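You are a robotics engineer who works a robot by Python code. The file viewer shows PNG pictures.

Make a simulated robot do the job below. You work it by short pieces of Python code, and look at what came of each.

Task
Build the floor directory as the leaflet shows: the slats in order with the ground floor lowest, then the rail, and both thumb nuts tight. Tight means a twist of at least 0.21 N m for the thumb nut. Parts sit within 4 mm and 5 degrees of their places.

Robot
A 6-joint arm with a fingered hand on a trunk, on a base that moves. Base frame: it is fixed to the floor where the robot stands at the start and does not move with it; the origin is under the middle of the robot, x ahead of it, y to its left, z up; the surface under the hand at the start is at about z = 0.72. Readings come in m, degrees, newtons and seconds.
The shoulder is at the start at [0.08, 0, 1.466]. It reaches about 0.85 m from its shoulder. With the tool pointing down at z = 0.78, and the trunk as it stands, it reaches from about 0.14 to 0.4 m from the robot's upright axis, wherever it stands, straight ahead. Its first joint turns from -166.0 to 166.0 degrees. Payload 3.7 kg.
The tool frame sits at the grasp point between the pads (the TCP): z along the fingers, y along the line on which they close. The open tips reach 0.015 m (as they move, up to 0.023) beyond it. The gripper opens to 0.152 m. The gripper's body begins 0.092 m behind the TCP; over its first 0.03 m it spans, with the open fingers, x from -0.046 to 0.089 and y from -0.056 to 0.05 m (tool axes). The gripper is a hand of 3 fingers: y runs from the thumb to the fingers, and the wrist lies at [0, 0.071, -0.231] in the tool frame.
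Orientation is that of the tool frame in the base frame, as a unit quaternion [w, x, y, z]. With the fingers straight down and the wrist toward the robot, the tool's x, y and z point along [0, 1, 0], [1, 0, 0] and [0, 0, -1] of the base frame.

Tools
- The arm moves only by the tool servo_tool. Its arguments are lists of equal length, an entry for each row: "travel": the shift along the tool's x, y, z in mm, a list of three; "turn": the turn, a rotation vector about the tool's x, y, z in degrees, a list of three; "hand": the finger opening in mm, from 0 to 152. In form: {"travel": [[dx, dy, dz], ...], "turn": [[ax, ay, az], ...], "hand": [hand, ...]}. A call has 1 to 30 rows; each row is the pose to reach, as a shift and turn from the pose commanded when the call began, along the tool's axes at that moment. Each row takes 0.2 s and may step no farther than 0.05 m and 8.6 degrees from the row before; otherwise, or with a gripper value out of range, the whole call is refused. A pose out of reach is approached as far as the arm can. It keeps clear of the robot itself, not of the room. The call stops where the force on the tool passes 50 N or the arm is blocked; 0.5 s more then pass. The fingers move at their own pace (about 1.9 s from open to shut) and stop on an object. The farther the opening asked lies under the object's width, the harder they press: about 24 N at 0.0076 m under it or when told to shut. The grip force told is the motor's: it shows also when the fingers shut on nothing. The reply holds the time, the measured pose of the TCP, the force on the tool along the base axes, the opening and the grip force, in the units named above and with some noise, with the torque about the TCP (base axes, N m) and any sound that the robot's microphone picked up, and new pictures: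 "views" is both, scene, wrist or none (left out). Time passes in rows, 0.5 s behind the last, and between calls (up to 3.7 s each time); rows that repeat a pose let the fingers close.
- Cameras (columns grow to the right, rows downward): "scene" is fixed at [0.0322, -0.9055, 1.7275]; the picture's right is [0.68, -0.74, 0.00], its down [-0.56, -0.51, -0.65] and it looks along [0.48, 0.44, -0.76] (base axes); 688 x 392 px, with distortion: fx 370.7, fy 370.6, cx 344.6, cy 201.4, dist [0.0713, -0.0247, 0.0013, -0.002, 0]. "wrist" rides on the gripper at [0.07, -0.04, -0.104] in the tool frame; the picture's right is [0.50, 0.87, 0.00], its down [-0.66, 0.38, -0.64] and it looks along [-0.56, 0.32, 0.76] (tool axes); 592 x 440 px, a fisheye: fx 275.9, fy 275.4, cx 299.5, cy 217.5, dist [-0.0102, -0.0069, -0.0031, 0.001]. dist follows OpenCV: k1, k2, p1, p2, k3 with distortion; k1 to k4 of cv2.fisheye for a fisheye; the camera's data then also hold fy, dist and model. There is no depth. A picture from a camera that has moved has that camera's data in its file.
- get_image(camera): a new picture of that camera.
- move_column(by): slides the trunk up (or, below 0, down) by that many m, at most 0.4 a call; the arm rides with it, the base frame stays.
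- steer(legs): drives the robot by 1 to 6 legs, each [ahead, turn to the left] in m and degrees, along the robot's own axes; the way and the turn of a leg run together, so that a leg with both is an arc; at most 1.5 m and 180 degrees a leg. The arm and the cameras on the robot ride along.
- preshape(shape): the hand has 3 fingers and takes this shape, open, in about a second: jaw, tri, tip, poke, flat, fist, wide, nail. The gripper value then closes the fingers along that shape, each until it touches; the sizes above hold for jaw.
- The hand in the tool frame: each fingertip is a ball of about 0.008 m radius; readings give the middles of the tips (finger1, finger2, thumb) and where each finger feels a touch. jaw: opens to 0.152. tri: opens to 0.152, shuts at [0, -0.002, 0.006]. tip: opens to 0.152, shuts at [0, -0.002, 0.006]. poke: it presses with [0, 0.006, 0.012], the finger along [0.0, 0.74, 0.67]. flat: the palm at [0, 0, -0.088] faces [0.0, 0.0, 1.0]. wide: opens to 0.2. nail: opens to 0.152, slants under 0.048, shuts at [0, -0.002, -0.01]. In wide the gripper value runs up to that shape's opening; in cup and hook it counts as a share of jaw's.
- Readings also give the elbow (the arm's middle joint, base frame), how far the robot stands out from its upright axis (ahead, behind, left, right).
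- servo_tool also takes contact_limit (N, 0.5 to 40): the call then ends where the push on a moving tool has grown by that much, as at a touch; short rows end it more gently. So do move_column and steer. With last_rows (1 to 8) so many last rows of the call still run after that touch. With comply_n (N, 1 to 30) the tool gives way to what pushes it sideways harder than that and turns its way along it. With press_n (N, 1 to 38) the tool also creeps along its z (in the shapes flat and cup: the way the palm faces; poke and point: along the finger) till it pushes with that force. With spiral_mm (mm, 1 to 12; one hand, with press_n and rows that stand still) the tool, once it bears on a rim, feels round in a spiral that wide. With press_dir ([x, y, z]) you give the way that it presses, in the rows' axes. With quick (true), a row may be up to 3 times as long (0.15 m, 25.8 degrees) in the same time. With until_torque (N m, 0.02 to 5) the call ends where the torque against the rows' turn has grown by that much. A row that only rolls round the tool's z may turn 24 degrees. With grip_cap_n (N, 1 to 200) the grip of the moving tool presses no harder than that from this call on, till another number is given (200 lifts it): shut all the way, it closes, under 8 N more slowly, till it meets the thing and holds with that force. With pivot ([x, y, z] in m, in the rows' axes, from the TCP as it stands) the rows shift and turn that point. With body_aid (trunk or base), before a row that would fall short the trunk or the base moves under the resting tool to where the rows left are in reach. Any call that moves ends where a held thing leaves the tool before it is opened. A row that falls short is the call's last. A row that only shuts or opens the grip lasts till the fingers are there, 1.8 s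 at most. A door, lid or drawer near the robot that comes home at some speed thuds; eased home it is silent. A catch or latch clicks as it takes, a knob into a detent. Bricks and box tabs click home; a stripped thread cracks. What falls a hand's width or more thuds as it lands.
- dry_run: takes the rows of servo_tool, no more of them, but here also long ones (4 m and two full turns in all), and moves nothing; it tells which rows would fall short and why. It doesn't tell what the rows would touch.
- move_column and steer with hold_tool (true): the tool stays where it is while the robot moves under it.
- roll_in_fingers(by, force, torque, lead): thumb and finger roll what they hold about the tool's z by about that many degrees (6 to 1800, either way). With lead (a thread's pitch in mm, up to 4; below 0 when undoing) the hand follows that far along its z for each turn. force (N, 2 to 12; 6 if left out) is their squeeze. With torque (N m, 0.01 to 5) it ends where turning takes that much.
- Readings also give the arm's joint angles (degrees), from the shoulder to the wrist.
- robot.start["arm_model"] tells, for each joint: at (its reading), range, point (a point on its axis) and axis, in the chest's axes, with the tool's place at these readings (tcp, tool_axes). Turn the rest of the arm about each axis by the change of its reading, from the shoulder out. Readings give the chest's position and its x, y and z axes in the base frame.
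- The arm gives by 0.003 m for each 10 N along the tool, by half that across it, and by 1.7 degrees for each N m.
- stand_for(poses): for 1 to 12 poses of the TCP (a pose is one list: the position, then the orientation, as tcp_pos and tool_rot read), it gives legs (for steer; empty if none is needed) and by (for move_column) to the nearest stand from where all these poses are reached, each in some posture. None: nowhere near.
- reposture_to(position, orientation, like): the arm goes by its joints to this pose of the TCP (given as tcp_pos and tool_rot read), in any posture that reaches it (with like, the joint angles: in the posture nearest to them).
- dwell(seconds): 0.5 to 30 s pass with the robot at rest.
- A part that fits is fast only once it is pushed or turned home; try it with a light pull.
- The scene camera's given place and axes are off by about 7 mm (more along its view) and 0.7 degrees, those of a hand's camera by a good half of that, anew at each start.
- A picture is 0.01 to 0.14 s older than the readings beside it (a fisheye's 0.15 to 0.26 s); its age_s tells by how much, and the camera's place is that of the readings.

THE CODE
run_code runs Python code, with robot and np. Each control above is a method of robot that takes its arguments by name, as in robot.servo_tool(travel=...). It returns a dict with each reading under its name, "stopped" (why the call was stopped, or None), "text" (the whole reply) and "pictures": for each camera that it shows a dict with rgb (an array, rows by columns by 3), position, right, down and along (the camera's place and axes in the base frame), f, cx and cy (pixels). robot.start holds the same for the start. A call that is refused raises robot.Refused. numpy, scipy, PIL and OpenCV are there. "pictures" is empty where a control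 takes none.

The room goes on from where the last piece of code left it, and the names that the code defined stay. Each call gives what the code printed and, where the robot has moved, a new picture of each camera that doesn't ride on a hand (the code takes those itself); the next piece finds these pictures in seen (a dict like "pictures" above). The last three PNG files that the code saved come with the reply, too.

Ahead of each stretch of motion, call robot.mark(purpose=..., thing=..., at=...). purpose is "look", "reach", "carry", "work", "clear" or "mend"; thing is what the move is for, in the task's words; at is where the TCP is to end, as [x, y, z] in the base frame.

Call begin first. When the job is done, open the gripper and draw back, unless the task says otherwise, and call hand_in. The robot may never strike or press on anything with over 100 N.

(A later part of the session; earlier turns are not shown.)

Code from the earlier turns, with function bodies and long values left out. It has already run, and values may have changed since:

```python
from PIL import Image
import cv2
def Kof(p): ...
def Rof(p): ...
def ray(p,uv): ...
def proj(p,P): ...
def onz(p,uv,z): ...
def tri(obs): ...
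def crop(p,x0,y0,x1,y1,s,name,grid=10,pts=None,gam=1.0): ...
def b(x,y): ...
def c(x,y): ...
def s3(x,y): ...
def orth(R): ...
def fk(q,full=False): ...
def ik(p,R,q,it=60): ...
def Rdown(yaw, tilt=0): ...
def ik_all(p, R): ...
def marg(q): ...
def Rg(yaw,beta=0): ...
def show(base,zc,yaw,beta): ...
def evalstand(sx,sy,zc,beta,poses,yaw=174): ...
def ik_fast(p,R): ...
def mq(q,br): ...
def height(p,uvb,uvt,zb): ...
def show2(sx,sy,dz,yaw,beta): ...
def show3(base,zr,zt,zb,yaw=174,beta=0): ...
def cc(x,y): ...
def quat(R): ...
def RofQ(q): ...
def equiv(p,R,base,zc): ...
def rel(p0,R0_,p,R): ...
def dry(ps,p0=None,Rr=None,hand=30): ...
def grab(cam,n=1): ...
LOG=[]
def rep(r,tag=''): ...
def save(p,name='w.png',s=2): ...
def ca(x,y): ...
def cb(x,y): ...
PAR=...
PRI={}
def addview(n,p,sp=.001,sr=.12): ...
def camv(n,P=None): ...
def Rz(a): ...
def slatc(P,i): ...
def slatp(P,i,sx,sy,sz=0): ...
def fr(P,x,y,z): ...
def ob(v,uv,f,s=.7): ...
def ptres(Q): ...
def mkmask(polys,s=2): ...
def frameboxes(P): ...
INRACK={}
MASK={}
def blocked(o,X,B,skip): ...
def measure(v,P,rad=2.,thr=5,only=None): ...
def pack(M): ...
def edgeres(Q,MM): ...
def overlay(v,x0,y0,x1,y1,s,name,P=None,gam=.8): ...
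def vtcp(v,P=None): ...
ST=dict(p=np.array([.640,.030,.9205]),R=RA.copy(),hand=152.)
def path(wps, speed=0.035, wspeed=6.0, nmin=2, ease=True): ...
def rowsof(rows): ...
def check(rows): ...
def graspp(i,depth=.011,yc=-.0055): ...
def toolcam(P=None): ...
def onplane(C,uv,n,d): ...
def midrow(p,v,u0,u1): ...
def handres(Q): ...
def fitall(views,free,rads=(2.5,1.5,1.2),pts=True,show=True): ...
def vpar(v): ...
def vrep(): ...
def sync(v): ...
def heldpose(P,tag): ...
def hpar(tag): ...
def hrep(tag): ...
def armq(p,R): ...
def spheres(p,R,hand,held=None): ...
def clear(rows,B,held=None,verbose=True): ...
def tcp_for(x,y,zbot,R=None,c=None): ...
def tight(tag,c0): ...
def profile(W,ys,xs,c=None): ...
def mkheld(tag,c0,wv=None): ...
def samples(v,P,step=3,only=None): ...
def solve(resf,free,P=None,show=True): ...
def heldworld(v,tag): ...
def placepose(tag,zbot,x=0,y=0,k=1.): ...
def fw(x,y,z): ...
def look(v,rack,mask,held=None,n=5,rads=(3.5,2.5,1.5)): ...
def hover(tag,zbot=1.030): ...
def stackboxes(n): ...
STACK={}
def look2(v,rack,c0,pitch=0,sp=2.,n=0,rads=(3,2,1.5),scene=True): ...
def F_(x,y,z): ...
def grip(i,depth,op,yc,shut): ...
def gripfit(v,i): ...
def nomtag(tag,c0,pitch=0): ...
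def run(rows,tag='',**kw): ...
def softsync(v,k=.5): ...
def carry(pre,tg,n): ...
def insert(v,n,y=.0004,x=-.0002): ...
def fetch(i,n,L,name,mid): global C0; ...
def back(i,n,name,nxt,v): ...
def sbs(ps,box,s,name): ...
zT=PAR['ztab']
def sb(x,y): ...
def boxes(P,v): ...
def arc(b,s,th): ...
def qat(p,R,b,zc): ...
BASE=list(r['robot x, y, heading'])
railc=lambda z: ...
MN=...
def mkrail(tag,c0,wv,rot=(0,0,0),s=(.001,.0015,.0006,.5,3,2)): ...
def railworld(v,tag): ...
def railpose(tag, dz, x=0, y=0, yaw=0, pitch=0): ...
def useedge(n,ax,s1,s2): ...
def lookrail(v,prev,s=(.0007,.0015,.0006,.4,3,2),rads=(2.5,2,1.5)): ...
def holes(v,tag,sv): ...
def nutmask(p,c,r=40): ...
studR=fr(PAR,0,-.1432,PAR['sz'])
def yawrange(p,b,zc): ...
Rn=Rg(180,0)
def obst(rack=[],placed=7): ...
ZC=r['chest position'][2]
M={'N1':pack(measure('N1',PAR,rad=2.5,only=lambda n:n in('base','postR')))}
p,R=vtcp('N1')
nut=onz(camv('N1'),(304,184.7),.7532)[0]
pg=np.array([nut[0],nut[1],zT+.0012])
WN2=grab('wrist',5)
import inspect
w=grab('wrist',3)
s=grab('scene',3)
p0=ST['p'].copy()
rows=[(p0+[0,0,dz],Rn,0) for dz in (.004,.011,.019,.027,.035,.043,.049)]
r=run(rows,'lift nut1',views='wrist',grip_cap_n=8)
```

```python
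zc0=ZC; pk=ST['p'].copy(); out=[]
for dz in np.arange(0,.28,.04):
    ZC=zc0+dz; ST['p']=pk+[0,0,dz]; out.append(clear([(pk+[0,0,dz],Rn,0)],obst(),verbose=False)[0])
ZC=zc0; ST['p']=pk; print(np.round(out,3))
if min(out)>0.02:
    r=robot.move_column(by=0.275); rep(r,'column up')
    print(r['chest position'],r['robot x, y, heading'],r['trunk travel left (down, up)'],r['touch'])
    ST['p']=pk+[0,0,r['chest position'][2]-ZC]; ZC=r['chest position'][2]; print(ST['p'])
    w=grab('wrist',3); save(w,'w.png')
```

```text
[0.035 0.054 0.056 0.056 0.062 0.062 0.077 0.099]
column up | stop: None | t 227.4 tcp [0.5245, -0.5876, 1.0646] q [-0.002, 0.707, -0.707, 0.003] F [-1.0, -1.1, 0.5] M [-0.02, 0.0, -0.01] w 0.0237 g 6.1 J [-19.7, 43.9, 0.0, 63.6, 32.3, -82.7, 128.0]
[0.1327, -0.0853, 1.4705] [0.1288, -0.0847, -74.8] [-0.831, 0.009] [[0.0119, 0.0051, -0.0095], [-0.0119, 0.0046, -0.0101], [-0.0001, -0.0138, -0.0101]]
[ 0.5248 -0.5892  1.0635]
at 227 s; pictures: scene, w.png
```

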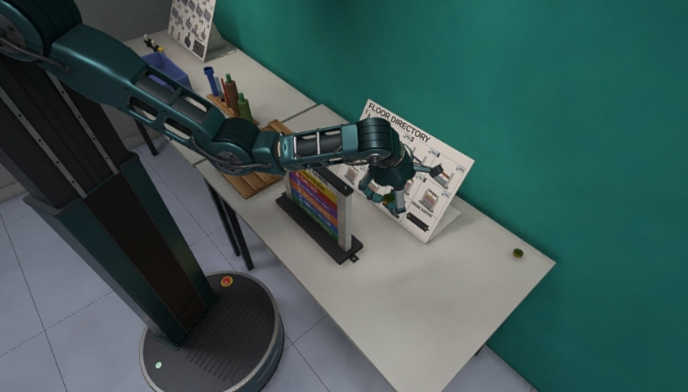

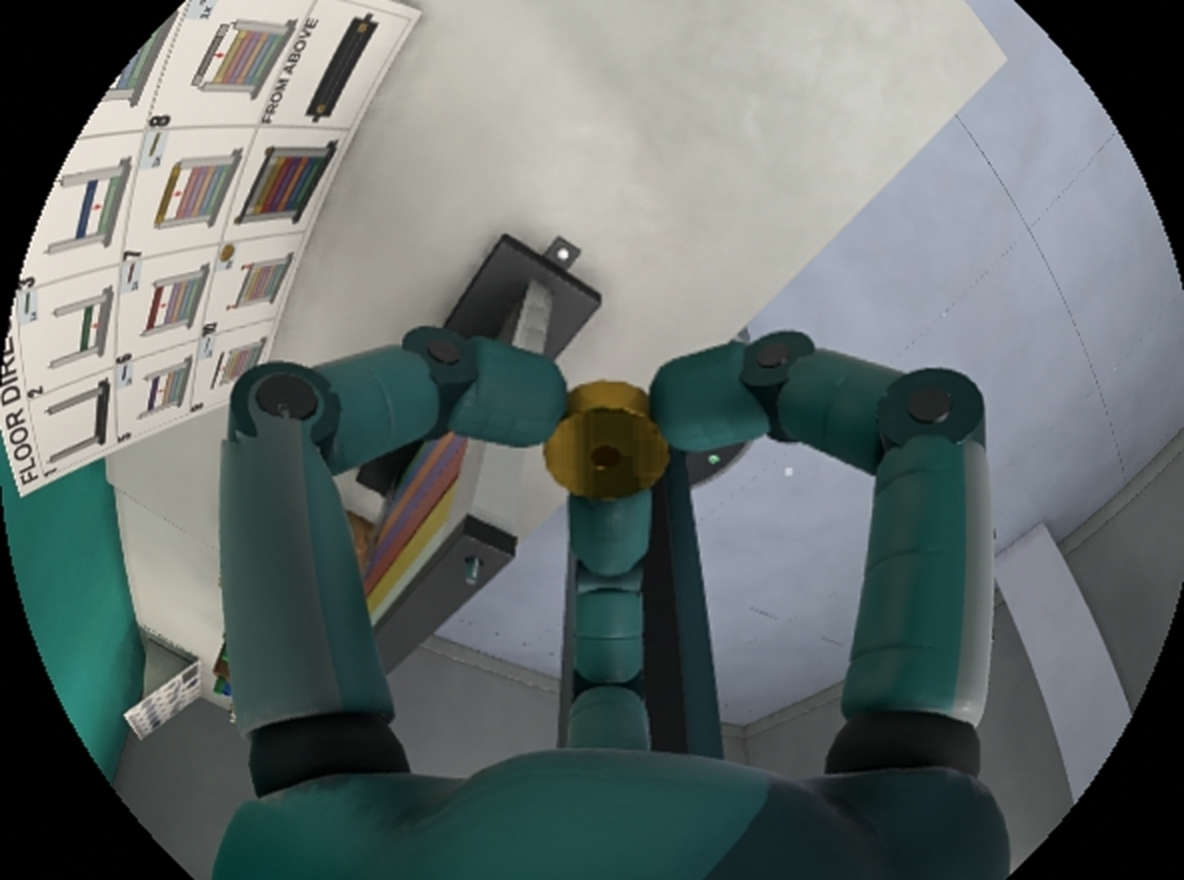

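```python
w=grab('wrist',6); N1a=w; addview('N1a',w,.0012,.15)
C=camv('N1a')
pts=[studR, studR-[0,0,.009]]+[fr(PAR,sx*.013,-.1585,1.0245) for sx in(-1,1)]+[fr(PAR,sx*.013,-.1585,1.0127) for sx in(-1,1)]
uv=proj(C,pts); print(uv.round(1))
crop(w,205,245,285,315,12,'c.png',grid=10,pts=uv,gam=.7)
print({k:round(v,4) for k,v in PAR.items() if '_' not in k})
print(vtcp('N1a'))
```

```text
[[234.  288.9]
 [235.6 280.7]
 [256.6 278.6]
 [230.  266.5]
 [258.  268.1]
 [232.4 256. ]]
{'rx': 0.4766, 'ry': 0.0491, 'rz': 0.7868, 'ryaw': -6.3571, 'dx': 0.042, 'dz': 0.012, 'L': 0.2589, 't': 0.0113, 'h': 0.0353, 'fx': 0.5359, 'fy': -0.3201, 'fyaw': -6.3625, 'zb': 0.7587, 'bl': 0.169, 'bw': 0.0489, 'zt': 1.0127, 'pin': 0.1203, 'pmid': 0.1338, 'pout': 0.155, 'pw': 0.0109, 'gw': 0.0067, 'sy': 0.1437, 'sz': 1.0334, 'ztab': 0.7392, 's0': 0.001, 'm0': -0.0023, 's1': 0.0078, 'm1': -0.0022, 's2': 0.0127, 'm2': -0.0017, 's3': 0.9047, 'm3': -0.2963, 's4': 0.0424, 'm4': -0.0522, 's5': 0.3627, 'm5': -0.2912, 'dzw': -0.0, 'ox0': 0.0001, 'oy0': 0.0, 'oa0': -0.0017, 'ox1': -0.0001, 'oy1': -0.0, 'oa1': -0.0071, 'ox2': 0.0, 'oy2': 0.0001, 'oa2': -0.0261, 'ox3': -0.0001, 'oy3': 0.0001, 'oa3': -0.0369, 'ox4': -0.0001, 'oy4': 0.0, 'oa4': -0.0205, 'ox5': 0.0001, 'oy5': 0.0, 'oa5': 0.0406, 'ox6': 0.0, 'oy6': -0.0003, 'oa6': 0.0832, 'g0hx': -0.005, 'g0hy': -0.004, 'g0hz': 0.0215, 'g1hx': -0.0018, 'g1hy': -0.0078, 'g1hz': 0.0134, 'g2hx': -0.0025, 'g2hy': -0.0076, 'g2hz': 0.0136, 'g3hx': -0.0027, 'g3hy': -0.0077, 'g3hz': 0.0134, 'g4hx': -0.0028, 'g4hy': -0.0079, 'g4hz': 0.0134, 'B2shx': -0.003, 'B2shy': -0.0084, 'B2shz': 0.0139, 'B3shx': -0.0033, 'B3shy': -0.0086, 'B3shz': 0.0135, 'B4shx': -0.0033, 'B4shy': -0.0087, 'B4shz': 0.0135, 'B5shx': -0.0031, 'B5shy': -0.0087, 'B5shz': 0.0135, 'B6shx': -0.0032, 'B6shy':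 -0.0088, 'B6shz': 0.0134, 'B7shx': -0.003, 'B7shy': -0.009, 'B7shz': 0.0136, 'O2shx': np.float64(-0.0045), 'O2shy': np.float64(-0.0053), 'O2shz': np.float64(0.0108), 'nomhx': np.float64(-0.0002), 'nomhy': np.float64(-0.0077), 'nomhz': np.float64(0.0138), 'O3shx': -0.0036, 'O3shy': -0.0076, 'O3shz': 0.0096, 'O4shx': -0.004, 'O4shy': -0.0073, 'O4shz': 0.0092, 'O5shx': -0.0033, 'O5shy': -0.0068, 'O5shz': 0.0099, 'P2shx': np.float64(-0.0027), 'P2shy': np.float64(-0.0062), 'P2shz': np.float64(0.0127), 'P3shx': -0.0017, 'P3shy': -0.0077, 'P3shz': 0.0121, 'P4shx': -0.0018, 'P4shy': -0.0081, 'P4shz': 0.012, 'R2shx': np.float64(-0.0004), 'R2shy': np.float64(-0.0063), 'R2shz': np.float64(0.0142), 'R3shx': 0.0001, 'R3shy': -0.0082, 'R3shz': 0.014, 'R4shx': 0.0, 'R4shy': -0.008, 'R4shz': 0.0139, 'Y2shx': np.float64(-0.0019), 'Y2shy': np.float64(-0.0074), 'Y2shz': np.float64(0.0117), 'Y3shx': -0.001, 'Y3shy': -0.0084, 'Y3shz': 0.0121, 'Y4shx': -0.0014, 'Y4shy': -0.0084, 'Y4shz': 0.0117, 'H3shx': 0.0004, 'H3shy': -0.0073, 'H3shz': 0.0131, 'H4shx': -0.0001, 'H4shy': -0.0075, 'H4shz': 0.0126, 'ax': 0.401, 'ay': -0.5834, 'ayaw': -5.4123, 'al': 0.1583, 'aw': 0.0127, 'at': 0.0127, 'A4shx': 0.001, 'A4shy': -0.0092, 'A4shz': -0.007, 'A5shx': 0.0016, 'A5shy': -0.0101, 'A5shz': -0.0081, 'A6shx': 0.0014, 'A6shy': -0.0093, 'A6shz': -0.0066, 'A7shx': 0.0011, 'A7shy': -0.0091, 'A7shz': -0.0066, 'A8shx': 0.0011, 'A8shy': -0.0091, 'A8shz': -0.0065, 'A9shx': 0.0012, 'A9shy': -0.0091, 'A9shz': -0.0066}
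(array([ 0.5249, -0.5886,  1.0631]), array([[ 0.0015, -1.    ,  0.0059],
       [-1.    , -0.0015, -0.001 ],
       [ 0.001 , -0.0059, -1.    ]]))
at 227 s; pictures: c.png
```

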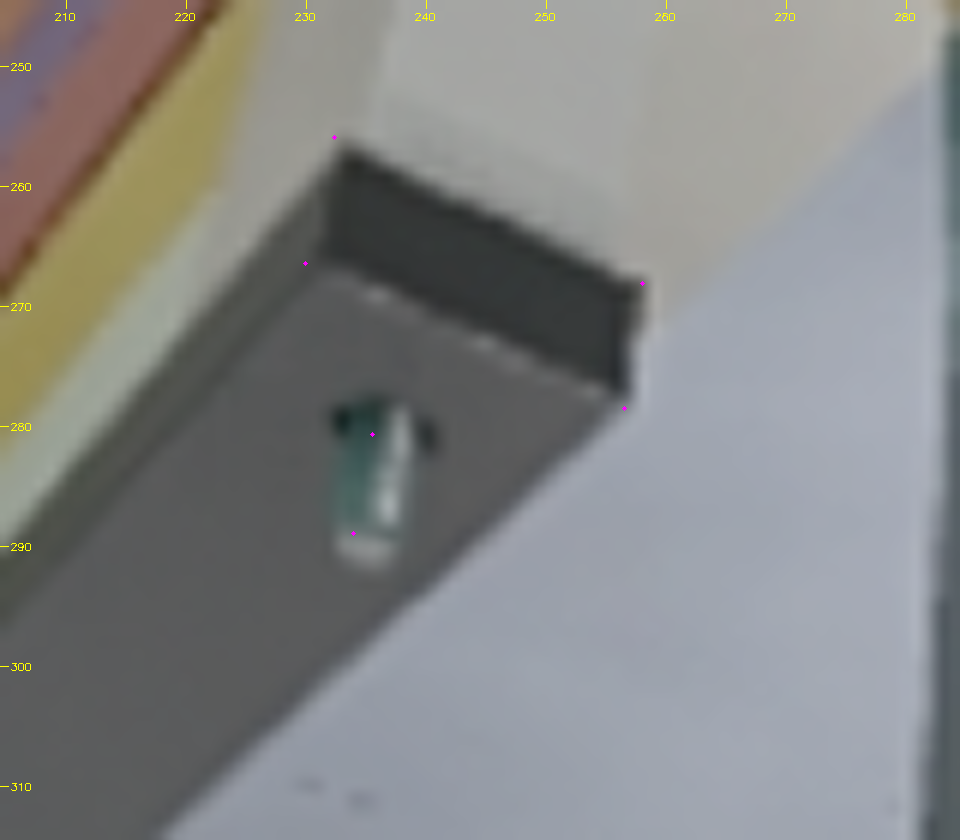

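```python
Rs1=Rg(-155,0); NO=np.array([0,-.001,0])
tgt=studR+[0,0,.027]-Rs1@NO
rows=path([(np.array([.522,-.51,1.072]),Rg(-163,0),0),(tgt+[0,-.003,.007],Rs1,0),(tgt,Rs1,0)],speed=.025,wspeed=5)
print(clear(rows,obst(),verbose=False).round(3)); check(rows)
r=run(rows,'over studR'); print(r['touch'],r["joints allow a turn about the tool's z of"])
robot.dwell(seconds=.5)
w=grab('wrist',6); N1b=w; addview('N1b',w,.0012,.15); C=camv('N1b')
pts=[studR, studR-[0,0,.009]]+[fr(PAR,sx*.013,-.1585,1.0245) for sx in(-1,1)]+[fr(PAR,sx*.013,-.1585,1.0127) for sx in(-1,1)]
uv=proj(C,pts); print(uv.round(1)); save(w,'w.png')
crop(w,255,140,355,260,9,'c.png',grid=10,pts=uv,gam=.7); print(vtcp('N1b'),ST['p'])
```

```text
[0.091 0.076 0.058 0.042 0.027 0.019 0.012]
dry: 7 every row is in reach
over studR | stop: None | t 229.3 tcp [0.5211, -0.4614, 1.0599] q [-0.002, 0.844, -0.536, 0.001] F [0.0, -0.4, 0.1] M [0.02, 0.02, 0.01] w 0.024 g 5.5 J [-26.9, 30.4, 0.0, 88.9, 39.1, -101.8, 121.7]
[[0.0114, 0.0054, -0.0111], [-0.0134, 0.0055, -0.0113], [-0.0004, -0.014, -0.0099]] [50.0, -20.0]
[[306.4 181.9]
 [306.3 173.7]
 [338.7 180.1]
 [319.7 145.5]
 [336.7 170.2]
 [318.6 137.2]]
(array([ 0.522 , -0.4623,  1.0607]), array([[ 0.4218, -0.9067,  0.0068],
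       [-0.9067, -0.4218,  0.0018],
       [ 0.0012, -0.007 , -1.    ]])) [ 0.5191 -0.4628  1.0604]
at 230 s; pictures: scene, w.png, c.png
```

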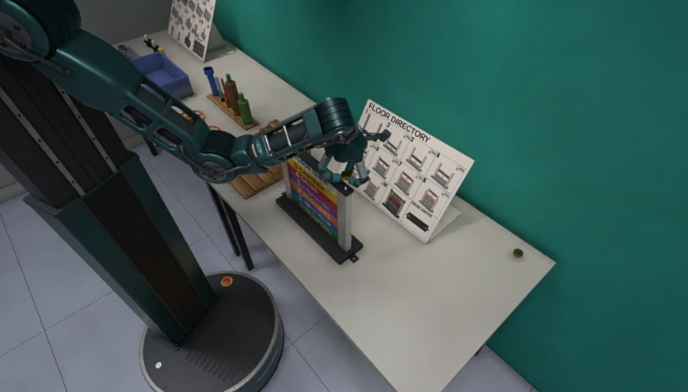

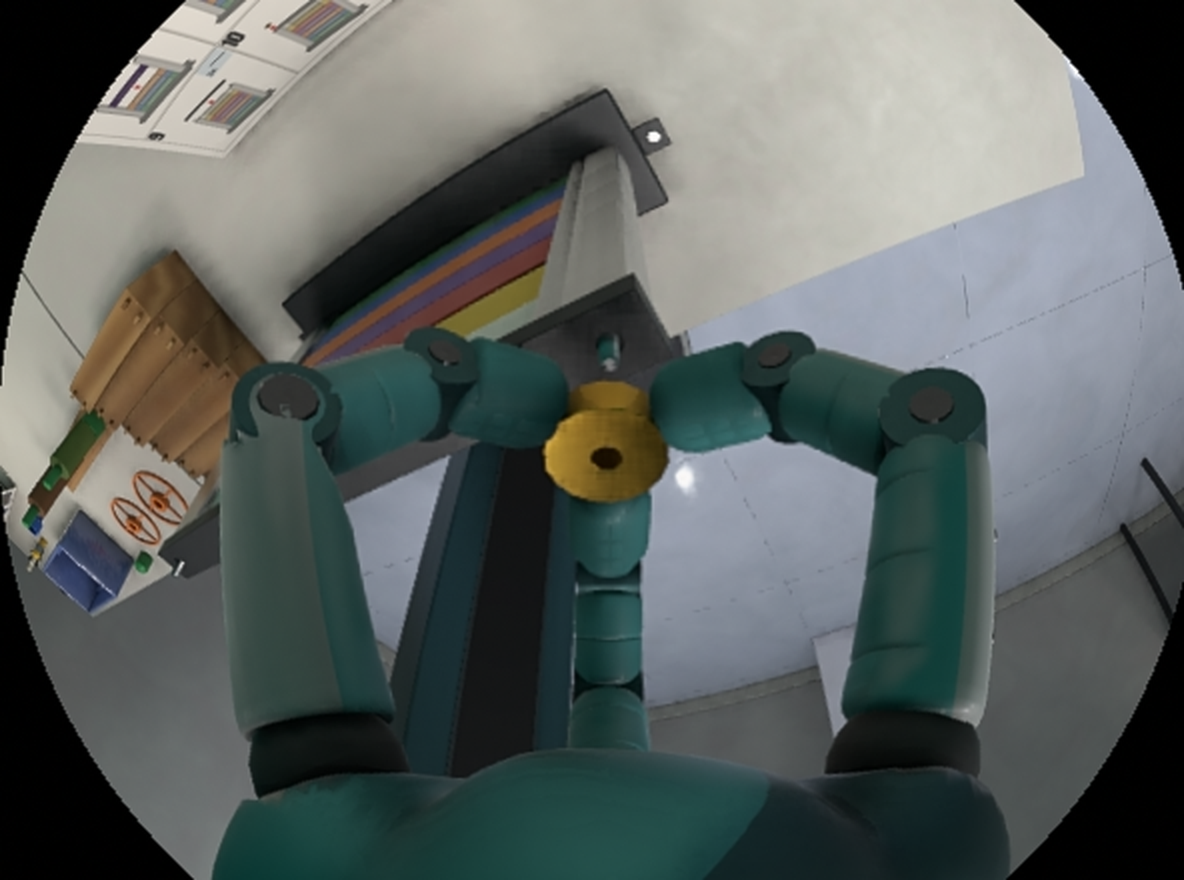

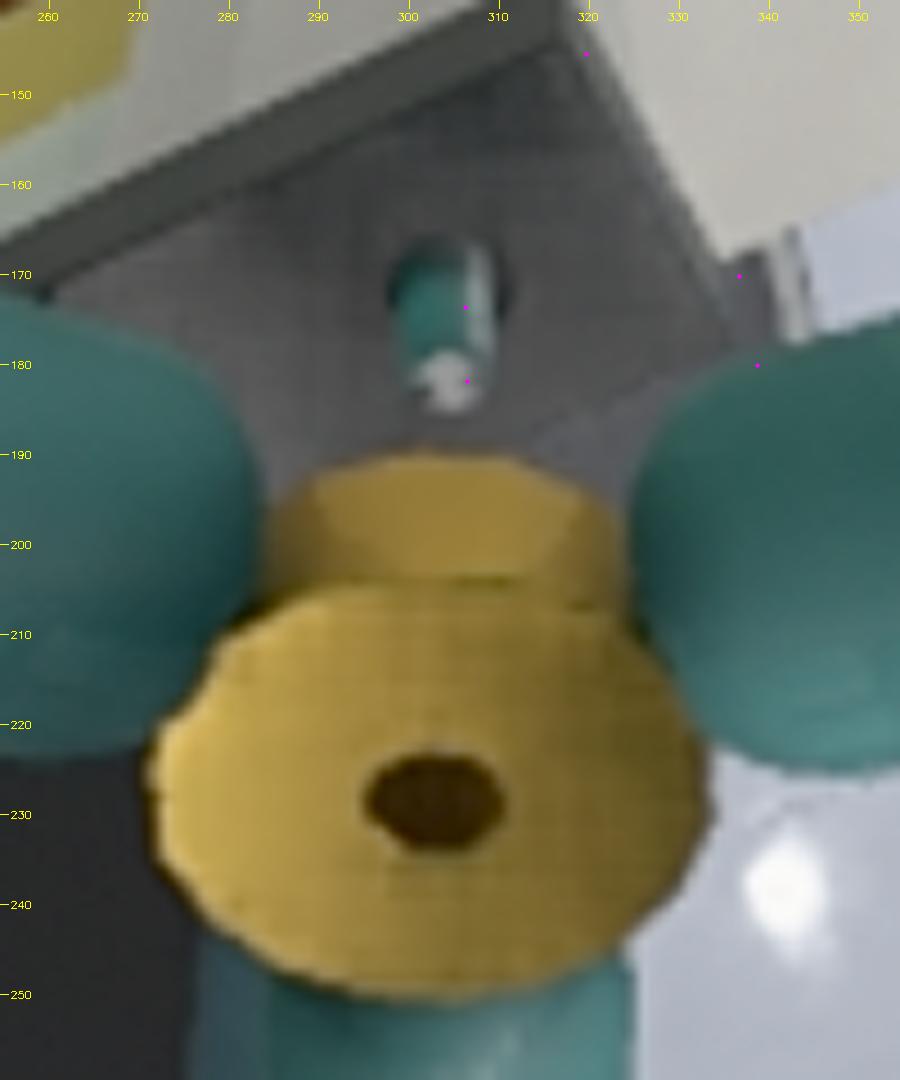

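```python
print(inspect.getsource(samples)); print(type(MN),MN.shape,MN.dtype,MN.max(), list(MASK.keys())[-5:])
TC=toolcam()
for z in(-.013,-.014,-.015,-.016): print(z,onz(TC,[[302.9,228.6]],z).round(4), (onz(TC,[[272,228],[333.5,228],[303,204],[303,251]],z)).round(4).tolist())
print(onz(C,[[304.3,182.0]],1.0334),onz(C,[[304.3,172.0]],1.0245))
Image.fromarray((MN>0).astype(np.uint8)*255).save('m.png')
```

```text
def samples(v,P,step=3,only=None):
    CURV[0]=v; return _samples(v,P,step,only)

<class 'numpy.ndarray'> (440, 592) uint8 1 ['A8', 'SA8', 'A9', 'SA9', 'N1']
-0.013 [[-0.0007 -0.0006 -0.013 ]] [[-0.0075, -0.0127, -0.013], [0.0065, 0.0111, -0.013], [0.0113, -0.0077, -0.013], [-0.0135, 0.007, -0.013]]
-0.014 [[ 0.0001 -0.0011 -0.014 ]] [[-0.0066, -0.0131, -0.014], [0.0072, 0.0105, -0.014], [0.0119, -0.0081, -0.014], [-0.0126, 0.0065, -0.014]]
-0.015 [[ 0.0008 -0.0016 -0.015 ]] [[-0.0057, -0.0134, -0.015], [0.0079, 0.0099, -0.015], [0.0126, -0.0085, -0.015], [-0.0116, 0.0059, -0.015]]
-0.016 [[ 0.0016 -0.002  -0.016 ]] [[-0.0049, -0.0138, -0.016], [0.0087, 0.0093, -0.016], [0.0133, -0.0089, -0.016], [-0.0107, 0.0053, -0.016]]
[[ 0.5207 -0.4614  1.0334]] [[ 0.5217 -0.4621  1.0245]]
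at 230 s; pictures: m.png
```

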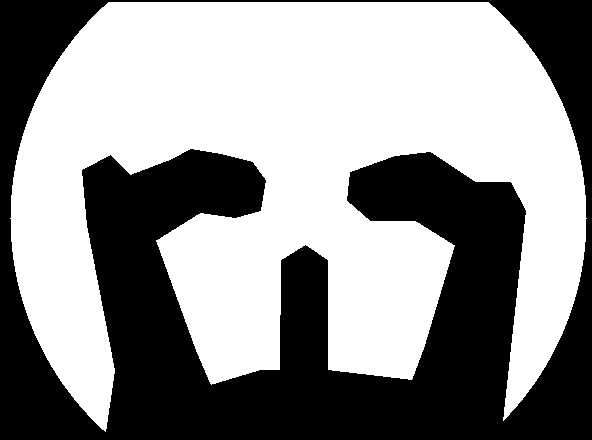

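```python
MC=MN.copy()*0; cv2.circle(MC,(299,217),285,1,-1); MC[:3]=0
poly=np.array([[105,440],[108,365],[105,215],[113,180],[150,176],[200,160],[225,158],[272,172],[286,186],[322,186],[335,174],[375,162],[410,162],[450,178],[490,180],[503,220],[500,440]])
cv2.fillPoly(MC,[poly],0)
for pg in ([[176,255],[228,226],[266,230],[279,255],[278,370],[207,378]],[[340,232],[388,226],[432,244],[416,350],[408,378],[330,370],[332,255]]): cv2.fillPoly(MC,[np.array(pg)],1)
for v in('N1a','N1b'): MASK[v]=MC; STACK[v]=7; INRACK[v]=[]
for v in('N1a','N1b'):
    MM=fitall([v],vpar(v),rads=(3,2,1.3),pts=False); print(v,vtcp(v)[0].round(4),[(m[0],len(m[1])) for m in measure(v,PAR,rad=1.3)])
C=camv('N1b'); print(onz(C,[[304.3,182.0]],1.0334),onz(C,[[304.3,172.0]],1.0245))
print(tri([(camv('N1a'),(235,290.3)),(C,(304.3,182.0))]),tri([(camv('N1a'),(236.6,280.2)),(C,(304.3,172.0))]))
overlay('N1b',70,30,370,300,4,'c.png')
```

```text
rms 0.84 207 
N1a [ 0.525  -0.5878  1.0663] [('base', 19), ('base', 19), ('base', 1), ('base', 11), ('base', 17), ('base', 15), ('base', 2), ('base', 1), ('postL', 10), ('wallBL', 13), ('wallBL', 11), ('postR', 6), ('postR', 7), ('postR', 3), ('postR', 5), ('postR', 9), ('postR', 13), ('postR', 20), ('wallBR', 19)]
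rms 0.64 313 
N1b [ 0.5205 -0.4627  1.06  ] [('base', 20), ('base', 21), ('base', 6), ('base', 6), ('base', 63), ('base', 65), ('base', 1), ('base', 3), ('postL', 1), ('postL', 1), ('postL', 17), ('wallBL', 12), ('wallBL', 8), ('postR', 7), ('postR', 1), ('postR', 6), ('postR', 26), ('postR', 20), ('wallBR', 25)]
[[ 0.5195 -0.462   1.0334]] [[ 0.5206 -0.4627  1.0245]]
(array([ 0.5204, -0.463 ,  1.0371]), [array([-0.8, -0.9]), array([0.7, 1.7])]) (array([ 0.5206, -0.4631,  1.0263]), [array([-0.6, -0.7]), array([0.5, 1.3])])
at 230 s; pictures: c.png
```

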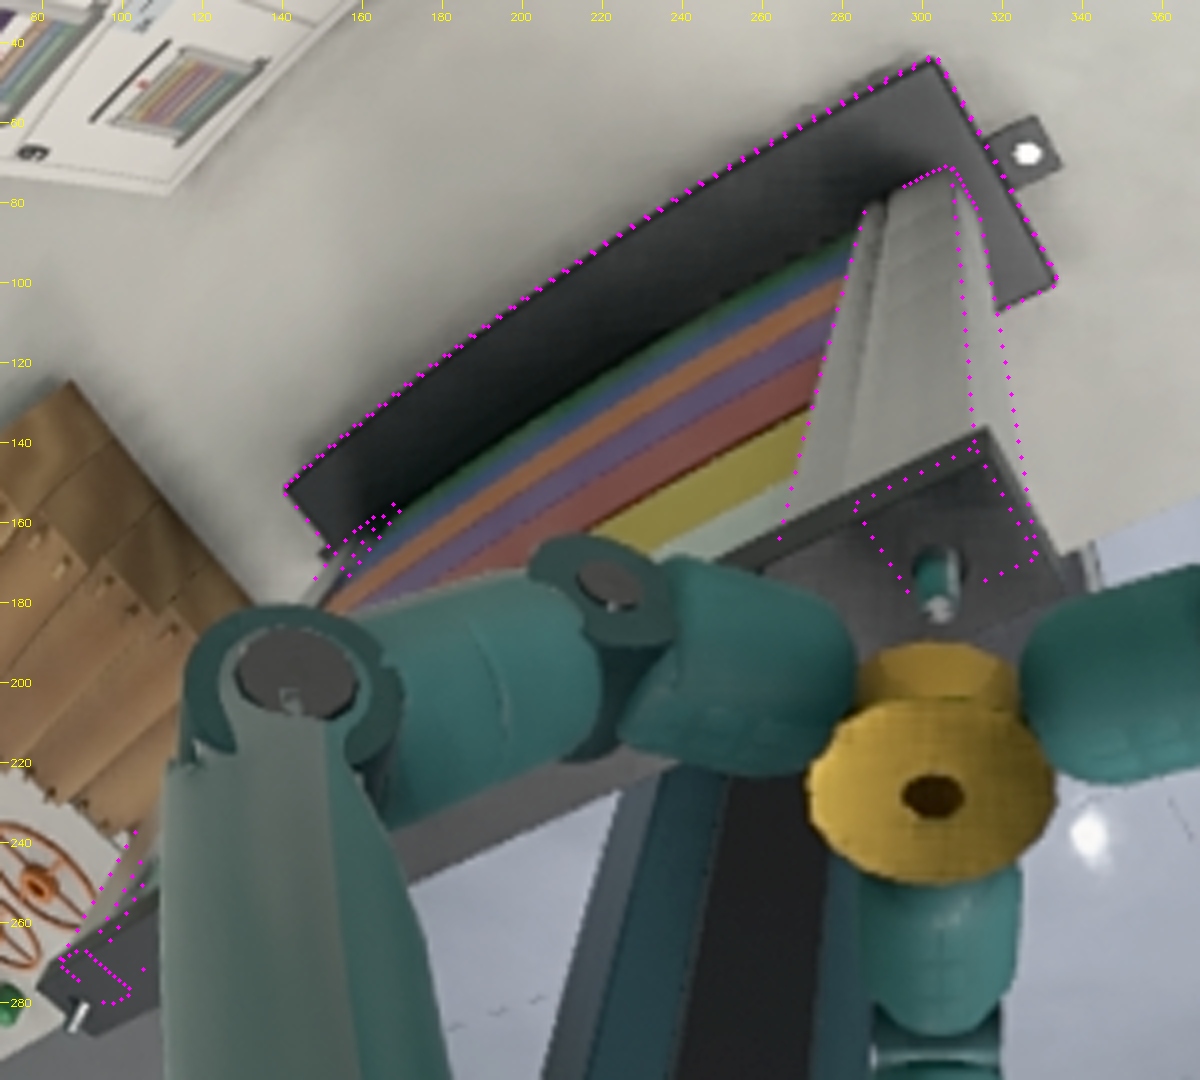

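```python
tgt=ST['p']+[-.0012,-.0004,-.021]
rows=path([(tgt+[0,0,.008],Rs1,0),(tgt,Rs1,0)],speed=.007)
r=run(rows,'down to stud',contact_limit=3); print(r['touch'])
robot.dwell(seconds=.5)
w=grab('wrist',6); N1c=w; addview('N1c',w,.0012,.15); MASK['N1c']=MC; STACK['N1c']=7; INRACK['N1c']=[]
MM=fitall(['N1c'],vpar('N1c'),rads=(3,2,1.3),pts=False); p,R=vtcp('N1c'); print(p,R[:,2],'nut',p+R@[-.0003,-.001,0],ST['p'])
C=camv('N1c')
pts=[studR, studR-[0,0,.009]]+[fr(PAR,sx*.0127,-.158,1.025) for sx in(-1,1)]+[fr(PAR,sx*.0127,-.158,1.0127) for sx in(-1,1)]+[fr(PAR,.0127,y,z) for y in(-.14,-.12) for z in(1.0127,1.025)]
uv=proj(C,pts); print(uv.round(1))
crop(w,255,140,355,260,9,'c.png',grid=10,pts=uv,gam=.7)
crop(N1b,255,120,355,240,9,'c0.png',grid=10,pts=proj(camv('N1b'),pts),gam=.7)
```

```text
down to stud | stop: None | t 231.4 tcp [0.5178, -0.4625, 1.0403] q [-0.002, 0.844, -0.537, 0.002] F [0.2, -0.2, -0.9] M [-0.02, -0.01, 0.01] w 0.0243 g 5.5 J [-26.6, 29.0, 0.0, 86.7, 38.9, -99.2, 119.2]
[[0.0118, 0.005, -0.011], [-0.0127, 0.0048, -0.0116], [0.0005, -0.014, -0.0096]]
rms 0.66 363 
[ 0.5174 -0.4624  1.0411] [ 0.006   0.0024 -1.    ] nut [ 0.5181 -0.4617  1.0411] [ 0.5179 -0.4632  1.0394]
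[[301.5 196.8]
 [301.6 186.8]
 [337.1 194.2]
 [315.9 156.9]
 [334.9 181.8]
 [315.  146.2]
 [285.4 160.2]
 [284.1 171.7]
 [254.9 175.3]
 [251.7 187.4]]
at 232 s; pictures: scene, c.png, c0.png
```

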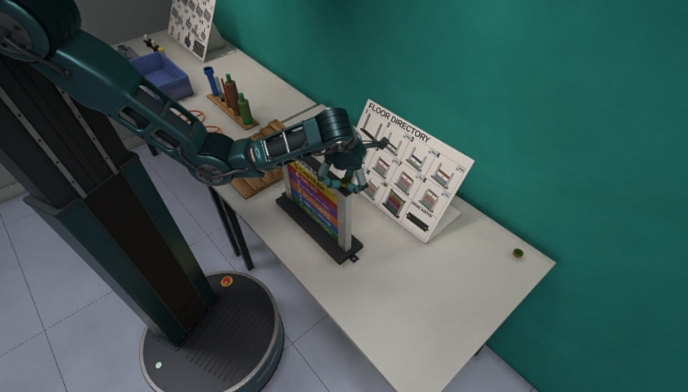

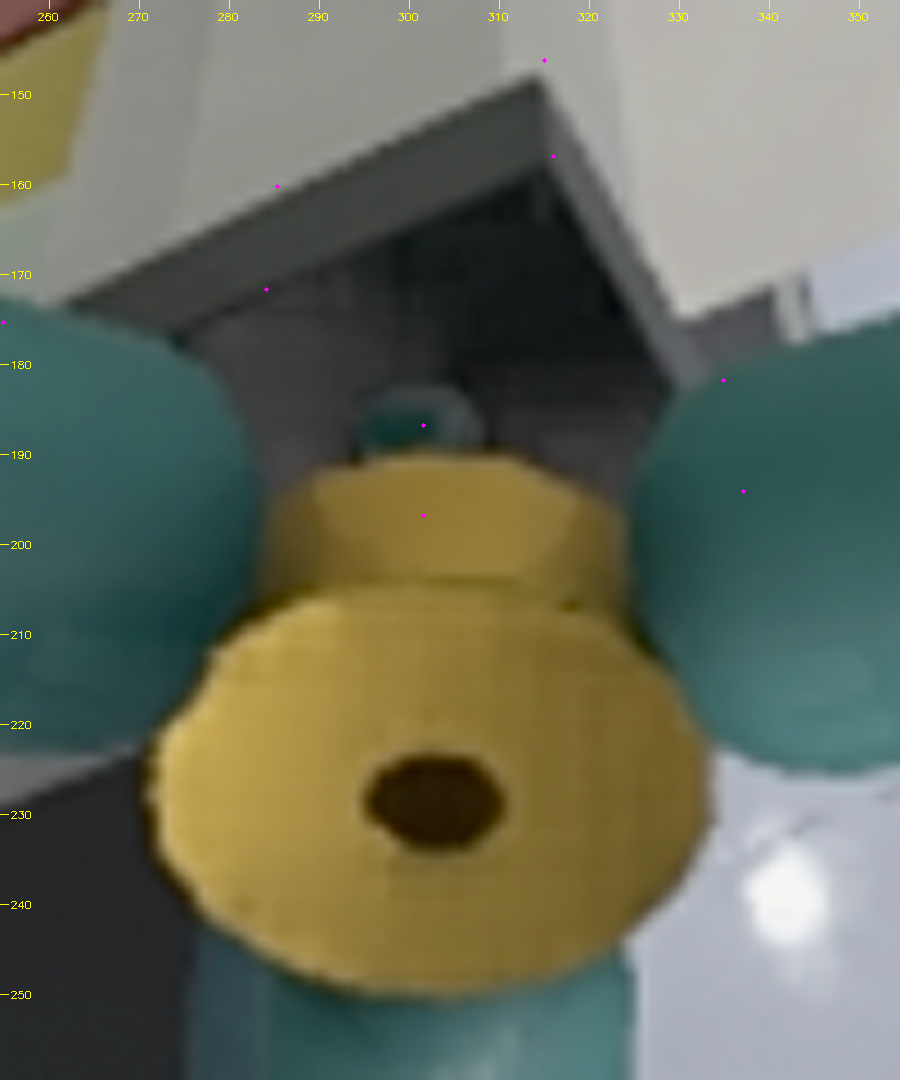

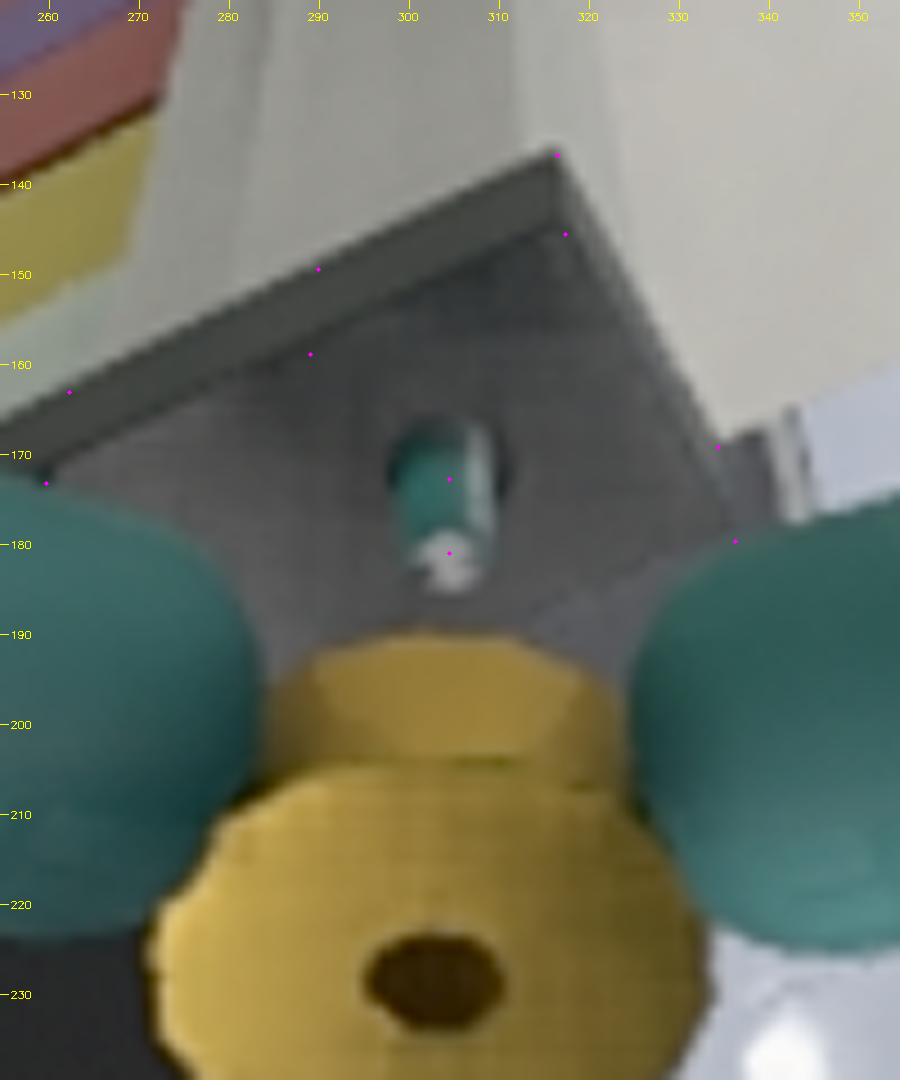

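```python
_boxes3=boxes; TOPV=set(['N1a','N1b','N1c'])
PAR.update(tx=0.,ty=0.,tw=.0127,tl=.158,tt=.0115,kx=0.,ky=-.1437,kz=1.0345)
PRI.update(tx=(0,.0006),ty=(0,.001),tw=(.0127,.0007),tl=(.158,.001),tt=(.012,.001),kx=(0,.001),ky=(-.1437,.001),kz=(1.034,.003))
def boxes(P,v):
    B=_boxes3(P,v)
    if v in TOPV: B['rail']=(fr(P,P['tx'],P['ty'],P['zt']+P['tt']/2),Rz(P['fyaw']),np.array([P['tw'],P['tl'],P['tt']/2]))
    return B
SP=[('N1a','tip',(235,290.3)),('N1a','base',(236.6,280.2)),('N1b','tip',(304.3,182.0)),('N1b','base',(304.3,172.0)),('N1c','base',(301.3,188.0))]
def spres(Q,SP): return np.concatenate([(proj(camv(v,Q),fr(Q,Q['kx'],Q['ky'],Q['kz'] if k=='tip' else Q['zt']+Q['tt']))[0]-uv)/.4 for v,k,uv in SP])
vs=['N1a','N1b','N1c']
for v in vs:
    for i in range(6): PAR[v+'_%d'%i]=0.
for rad in(3,2,1.3,1.3):
    MM={v:pack(measure(v,PAR,rad=rad)) for v in vs}
    solve(lambda Q:np.r_[edgeres(Q,MM),spres(Q,SP)],sum([vpar(v) for v in vs],[])+['tx','ty','tw','tl','tt','kx','ky','kz'])
print(spres(PAR,SP).round(1)*.4)
K=fr(PAR,PAR['kx'],PAR['ky'],PAR['kz'])
for v in vs:
    p,R=vtcp(v); print(v,p.round(4),R[:,2],'stud-nut',((K-p-R@[-.0003,-.001,0])*1000).round(1))
overlay('N1c',70,30,370,300,4,'c.png')
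```

```text
rms 0.82 1214 tx 0.0006±0.0001; ty -0.0000±0.0004; tw 0.0128±0.0001; tl 0.1585±0.0003; tt 0.0113±0.0001; kx 0.0005±0.0002; ky -0.1436±0.0002; kz 1.0348±0.0004
rms 0.65 1208 tx 0.0007±0.0001; ty 0.0000±0.0004; tw 0.0128±0.0001; tl 0.1586±0.0003; tt 0.0112±0.0001; kx 0.0004±0.0002; ky -0.1436±0.0002; kz 1.0347±0.0004
rms 0.57 1192 tx 0.0006±0.0001; ty 0.0001±0.0004; tw 0.0128±0.0001; tl 0.1586±0.0003; tt 0.0111±0.0001; kx 0.0004±0.0002; ky -0.1436±0.0002; kz 1.0347±0.0004
rms 0.57 1188 tx 0.0006±0.0001; ty 0.0000±0.0004; tw 0.0128±0.0001; tl 0.1585±0.0003; tt 0.0111±0.0001; kx 0.0004±0.0002; ky -0.1436±0.0002; kz 1.0347±0.0004
[-0.32  0.04 -0.    0.16  0.28 -0.08  0.2  -0.16 -0.24  0.52]
N1a [ 0.5259 -0.5885  1.063 ] [ 0.0052 -0.0017 -1.    ] stud-nut [ -6.5 125.4 -28.3]
N1b [ 0.5207 -0.4629  1.0599] [ 0.0046  0.0061 -1.    ] stud-nut [ -1.   -0.6 -25.2]
N1c [ 0.5179 -0.4633  1.0394] [ 0.0043  0.0059 -1.    ] stud-nut [ 1.7 -0.2 -4.7]
at 232 s; pictures: c.png
```

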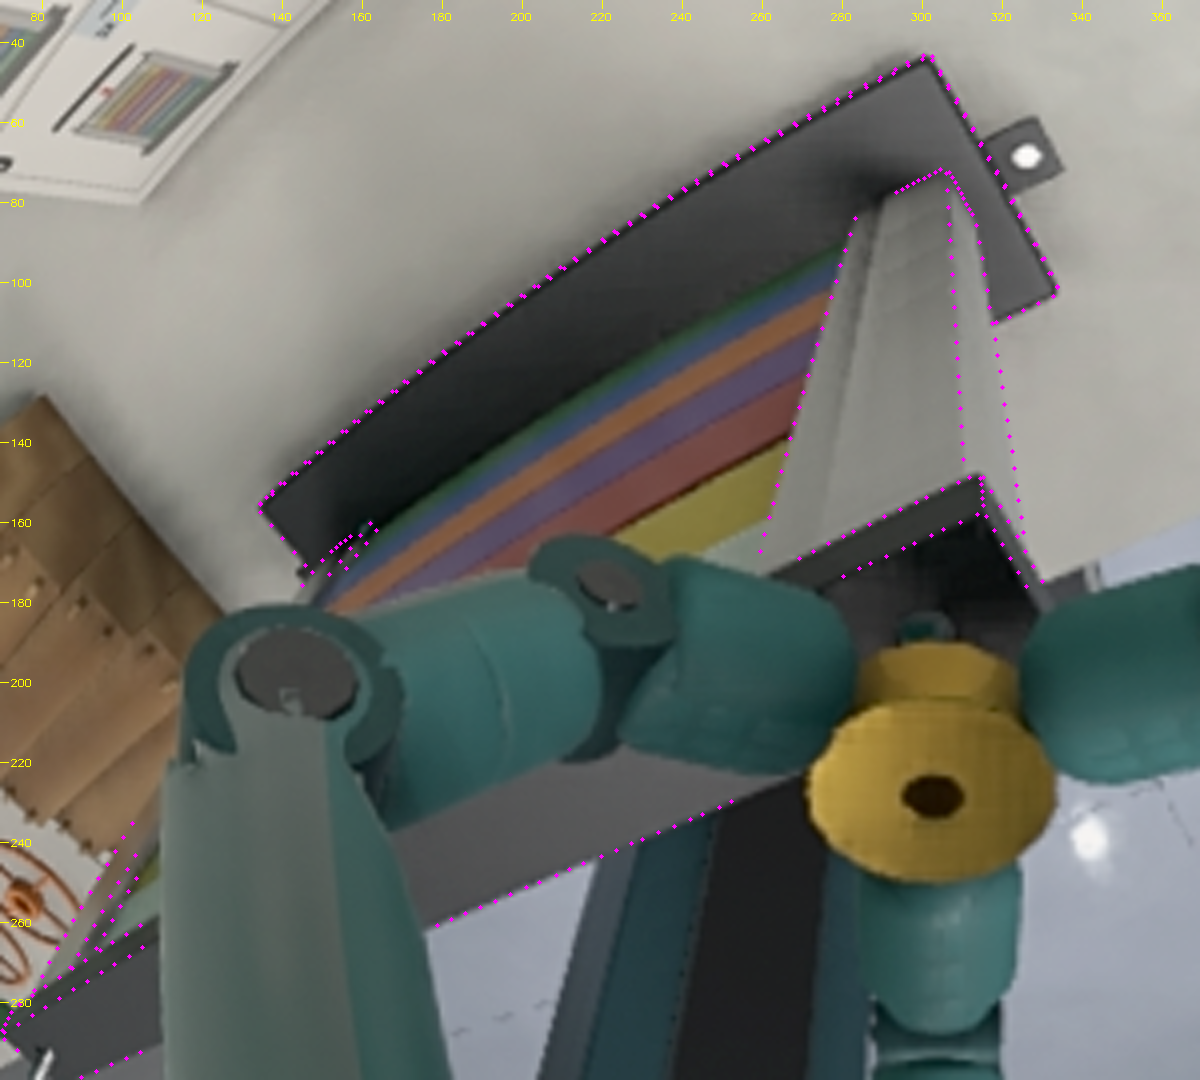

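```python
p0=ST['p'].copy(); d=np.array([.0018,-.0002,0])
rows=[(p0+d*k+[0,0,-dz],Rs1,0) for k,dz in((.8,.001),(1,.002),(1,.0035),(1,.005),(1,.0062),(1,.0074),(1,.0086),(1,.0098))]
r=run(rows,'set nut1',contact_limit=3); print(r['text'])
w=grab('wrist',6); N1d=w; addview('N1d',w,.0012,.15); MASK['N1d']=MC; STACK['N1d']=7; INRACK['N1d']=[]; TOPV.add('N1d')
MM=fitall(['N1d'],vpar('N1d'),rads=(3,2,1.3),pts=False); p,R=vtcp('N1d'); print(p,R[:,2],'stud-nut',((K-p-R@[-.0003,-.001,0])*1000).round(1))
crop(w,255,140,355,260,9,'c.png',grid=10,gam=.7)
```

```text
set nut1 | stop: stopped in row 8: the force on the tool changed by as much as was asked; the commanded pose now lies on the row's line, as far along as the tool got | t 234.1 tcp [0.5216, -0.462, 1.0342] q [-0.004, 0.843, -0.537, 0.002] F [1.0, 0.3, 1.9] M [0.01, 0.01, -0.01] w 0.0242 g 6.9 J [-27.0, 29.0, 0.0, 85.3, 38.6, -97.9, 118.6]
clock: 234.1
tcp_pos: [0.5216, -0.462, 1.0342]
tool_rot: [-0.004, 0.843, -0.537, 0.002]
ft_force: [1.0, 0.3, 1.9]
moment: [0.01, 0.01, -0.01]
gripper_width: 0.0242
finger_force: 6.9
shape: nail
fingertips: [[0.0158, 0.0096, -0.0106], [-0.0162, 0.0082, -0.0118], [0.0002, -0.0197, -0.0114]]
touch: [[0.0115, 0.0055, -0.0109], [-0.0128, 0.0049, -0.0105], [0.0005, -0.0141, -0.0109]]
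joint angles: [-27.0, 29.0, 0.0, 85.3, 38.6, -97.9, 118.6]
elbow: [0.2842, -0.304, 1.1874]
joints allow a turn about the tool's z of: [50.0, -30.0]
trunk travel left (down, up): [-0.831, 0.009]
robot x, y, heading: [0.1288, -0.0847, -74.8]
stands out: [0.556, 0.268, 0.351, 0.304]
chest position: [0.1322, -0.085, 1.4705]
chest axes: [[0.2664, -0.9639, 0.0001], [0.9639, 0.2664, 0.0001], [-0.0002, 0.0001, 1.0]]
stopped in row 8: the force on the tool changed by as much as was asked; the commanded pose now lies on the row's line, as far along as the tool got
rms 0.58 464 
[ 0.5212 -0.4626  1.0331] [ 0.0044  0.0056 -1.    ] stud-nut [-1.6 -0.9  1.6]
at 234 s; pictures: scene, c.png
```

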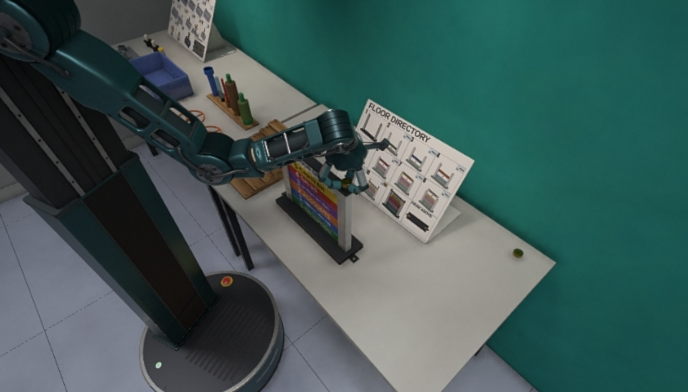

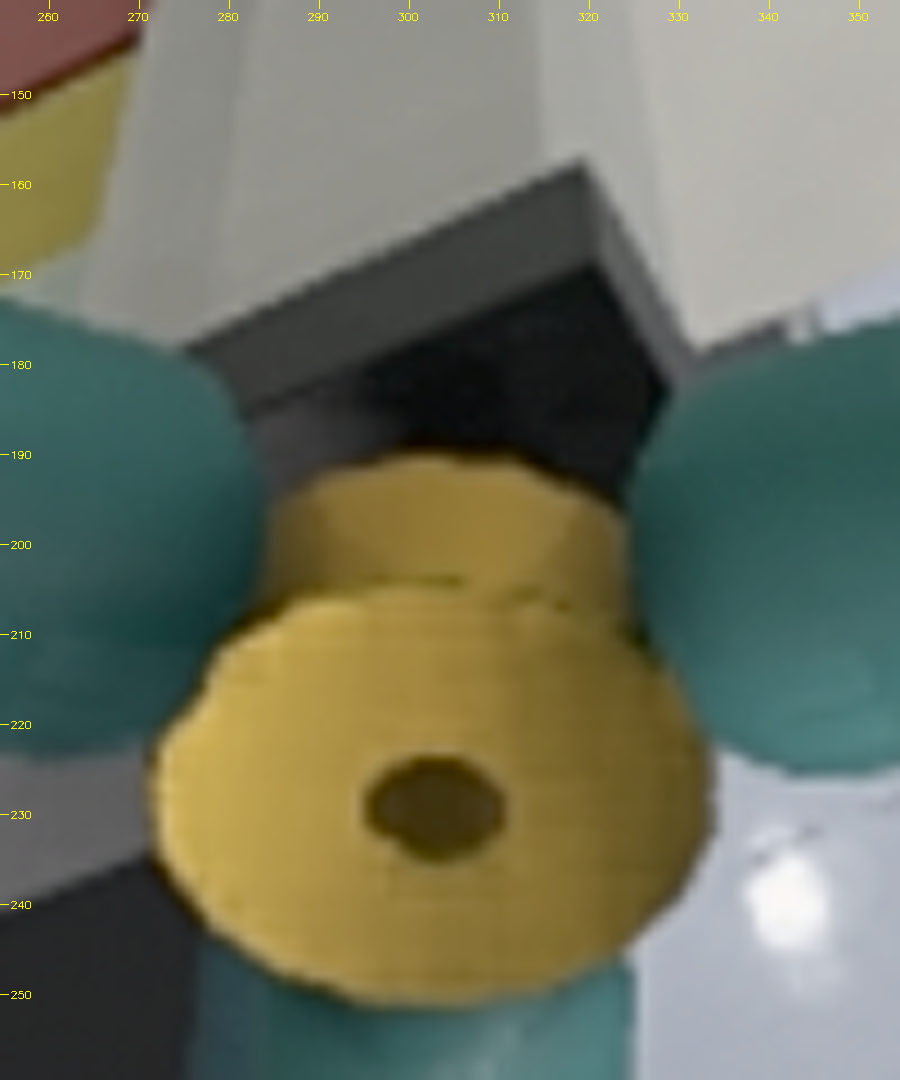

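```python
robot.mark(purpose='work',thing='first thumb nut',at=[0.5196,-0.4635,1.024])
t=Rs1.T@np.array([-.7,-.4,0])
r=robot.servo_tool(travel=[list(t*k) for k in(.5,1,1,1,1)],turn=[[0,0,0]]*5,hand=[0]*5,press_n=3); rep(r,'settle nut1'); print(r['text'])
def look(n,sp=.0012):
    w=grab('wrist',6); addview(n,w,sp,.15); MASK[n]=MC; STACK[n]=7; INRACK[n]=[]; TOPV.add(n)
    fitall([n],vpar(n),rads=(3,2,1.3),pts=False); p,R=vtcp(n); print(n,p.round(4),R[:,2],'stud-nut',((K-p-R@[-.0003,-.001,0])*1000).round(1)); return w
w=look('N1e'); crop(w,255,140,355,260,9,'c.png',grid=10,gam=.7)
```

```text
settle nut1 | stop: None | t 235.6 tcp [0.5191, -0.4615, 1.0326] q [-0.004, 0.843, -0.537, 0.002] F [-0.7, -0.2, 0.9] M [0.02, 0.03, -0.03] w 0.0245 g 7.0 J [-26.8, 28.8, 0.0, 85.3, 38.6, -97.8, 118.4]
clock: 235.6
tcp_pos: [0.5191, -0.4615, 1.0326]
tool_rot: [-0.004, 0.843, -0.537, 0.002]
ft_force: [-0.7, -0.2, 0.9]
mean force: [-1.05, 0.69, 0.87]
moment: [0.02, 0.03, -0.03]
gripper_width: 0.0245
finger_force: 7.0
shape: nail
fingertips: [[0.0158, 0.0096, -0.0106], [-0.0162, 0.0082, -0.0118], [0.0002, -0.0197, -0.0114]]
touch: [[0.0118, 0.0055, -0.0112], [-0.0137, 0.0048, -0.0105], [0.0003, -0.0135, -0.0106]]
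joint angles: [-26.8, 28.8, 0.0, 85.3, 38.6, -97.8, 118.4]
elbow: [0.2857, -0.3068, 1.1875]
joints allow a turn about the tool's z of: [50.0, -30.0]
trunk travel left (down, up): [-0.831, 0.009]
robot x, y, heading: [0.1288, -0.0847, -74.8]
stands out: [0.556, 0.268, 0.35, 0.304]
chest position: [0.1309, -0.0824, 1.4708]
chest axes: [[0.2664, -0.9639, 0.0003], [0.9639, 0.2664, 0.0002], [-0.0002, 0.0002, 1.0]]
rms 0.56 475 
N1e [ 0.5197 -0.4627  1.0316] [ 0.0045  0.0058 -1.    ] stud-nut [-0.  -0.8  3.1]
at 236 s; pictures: scene, c.png
```

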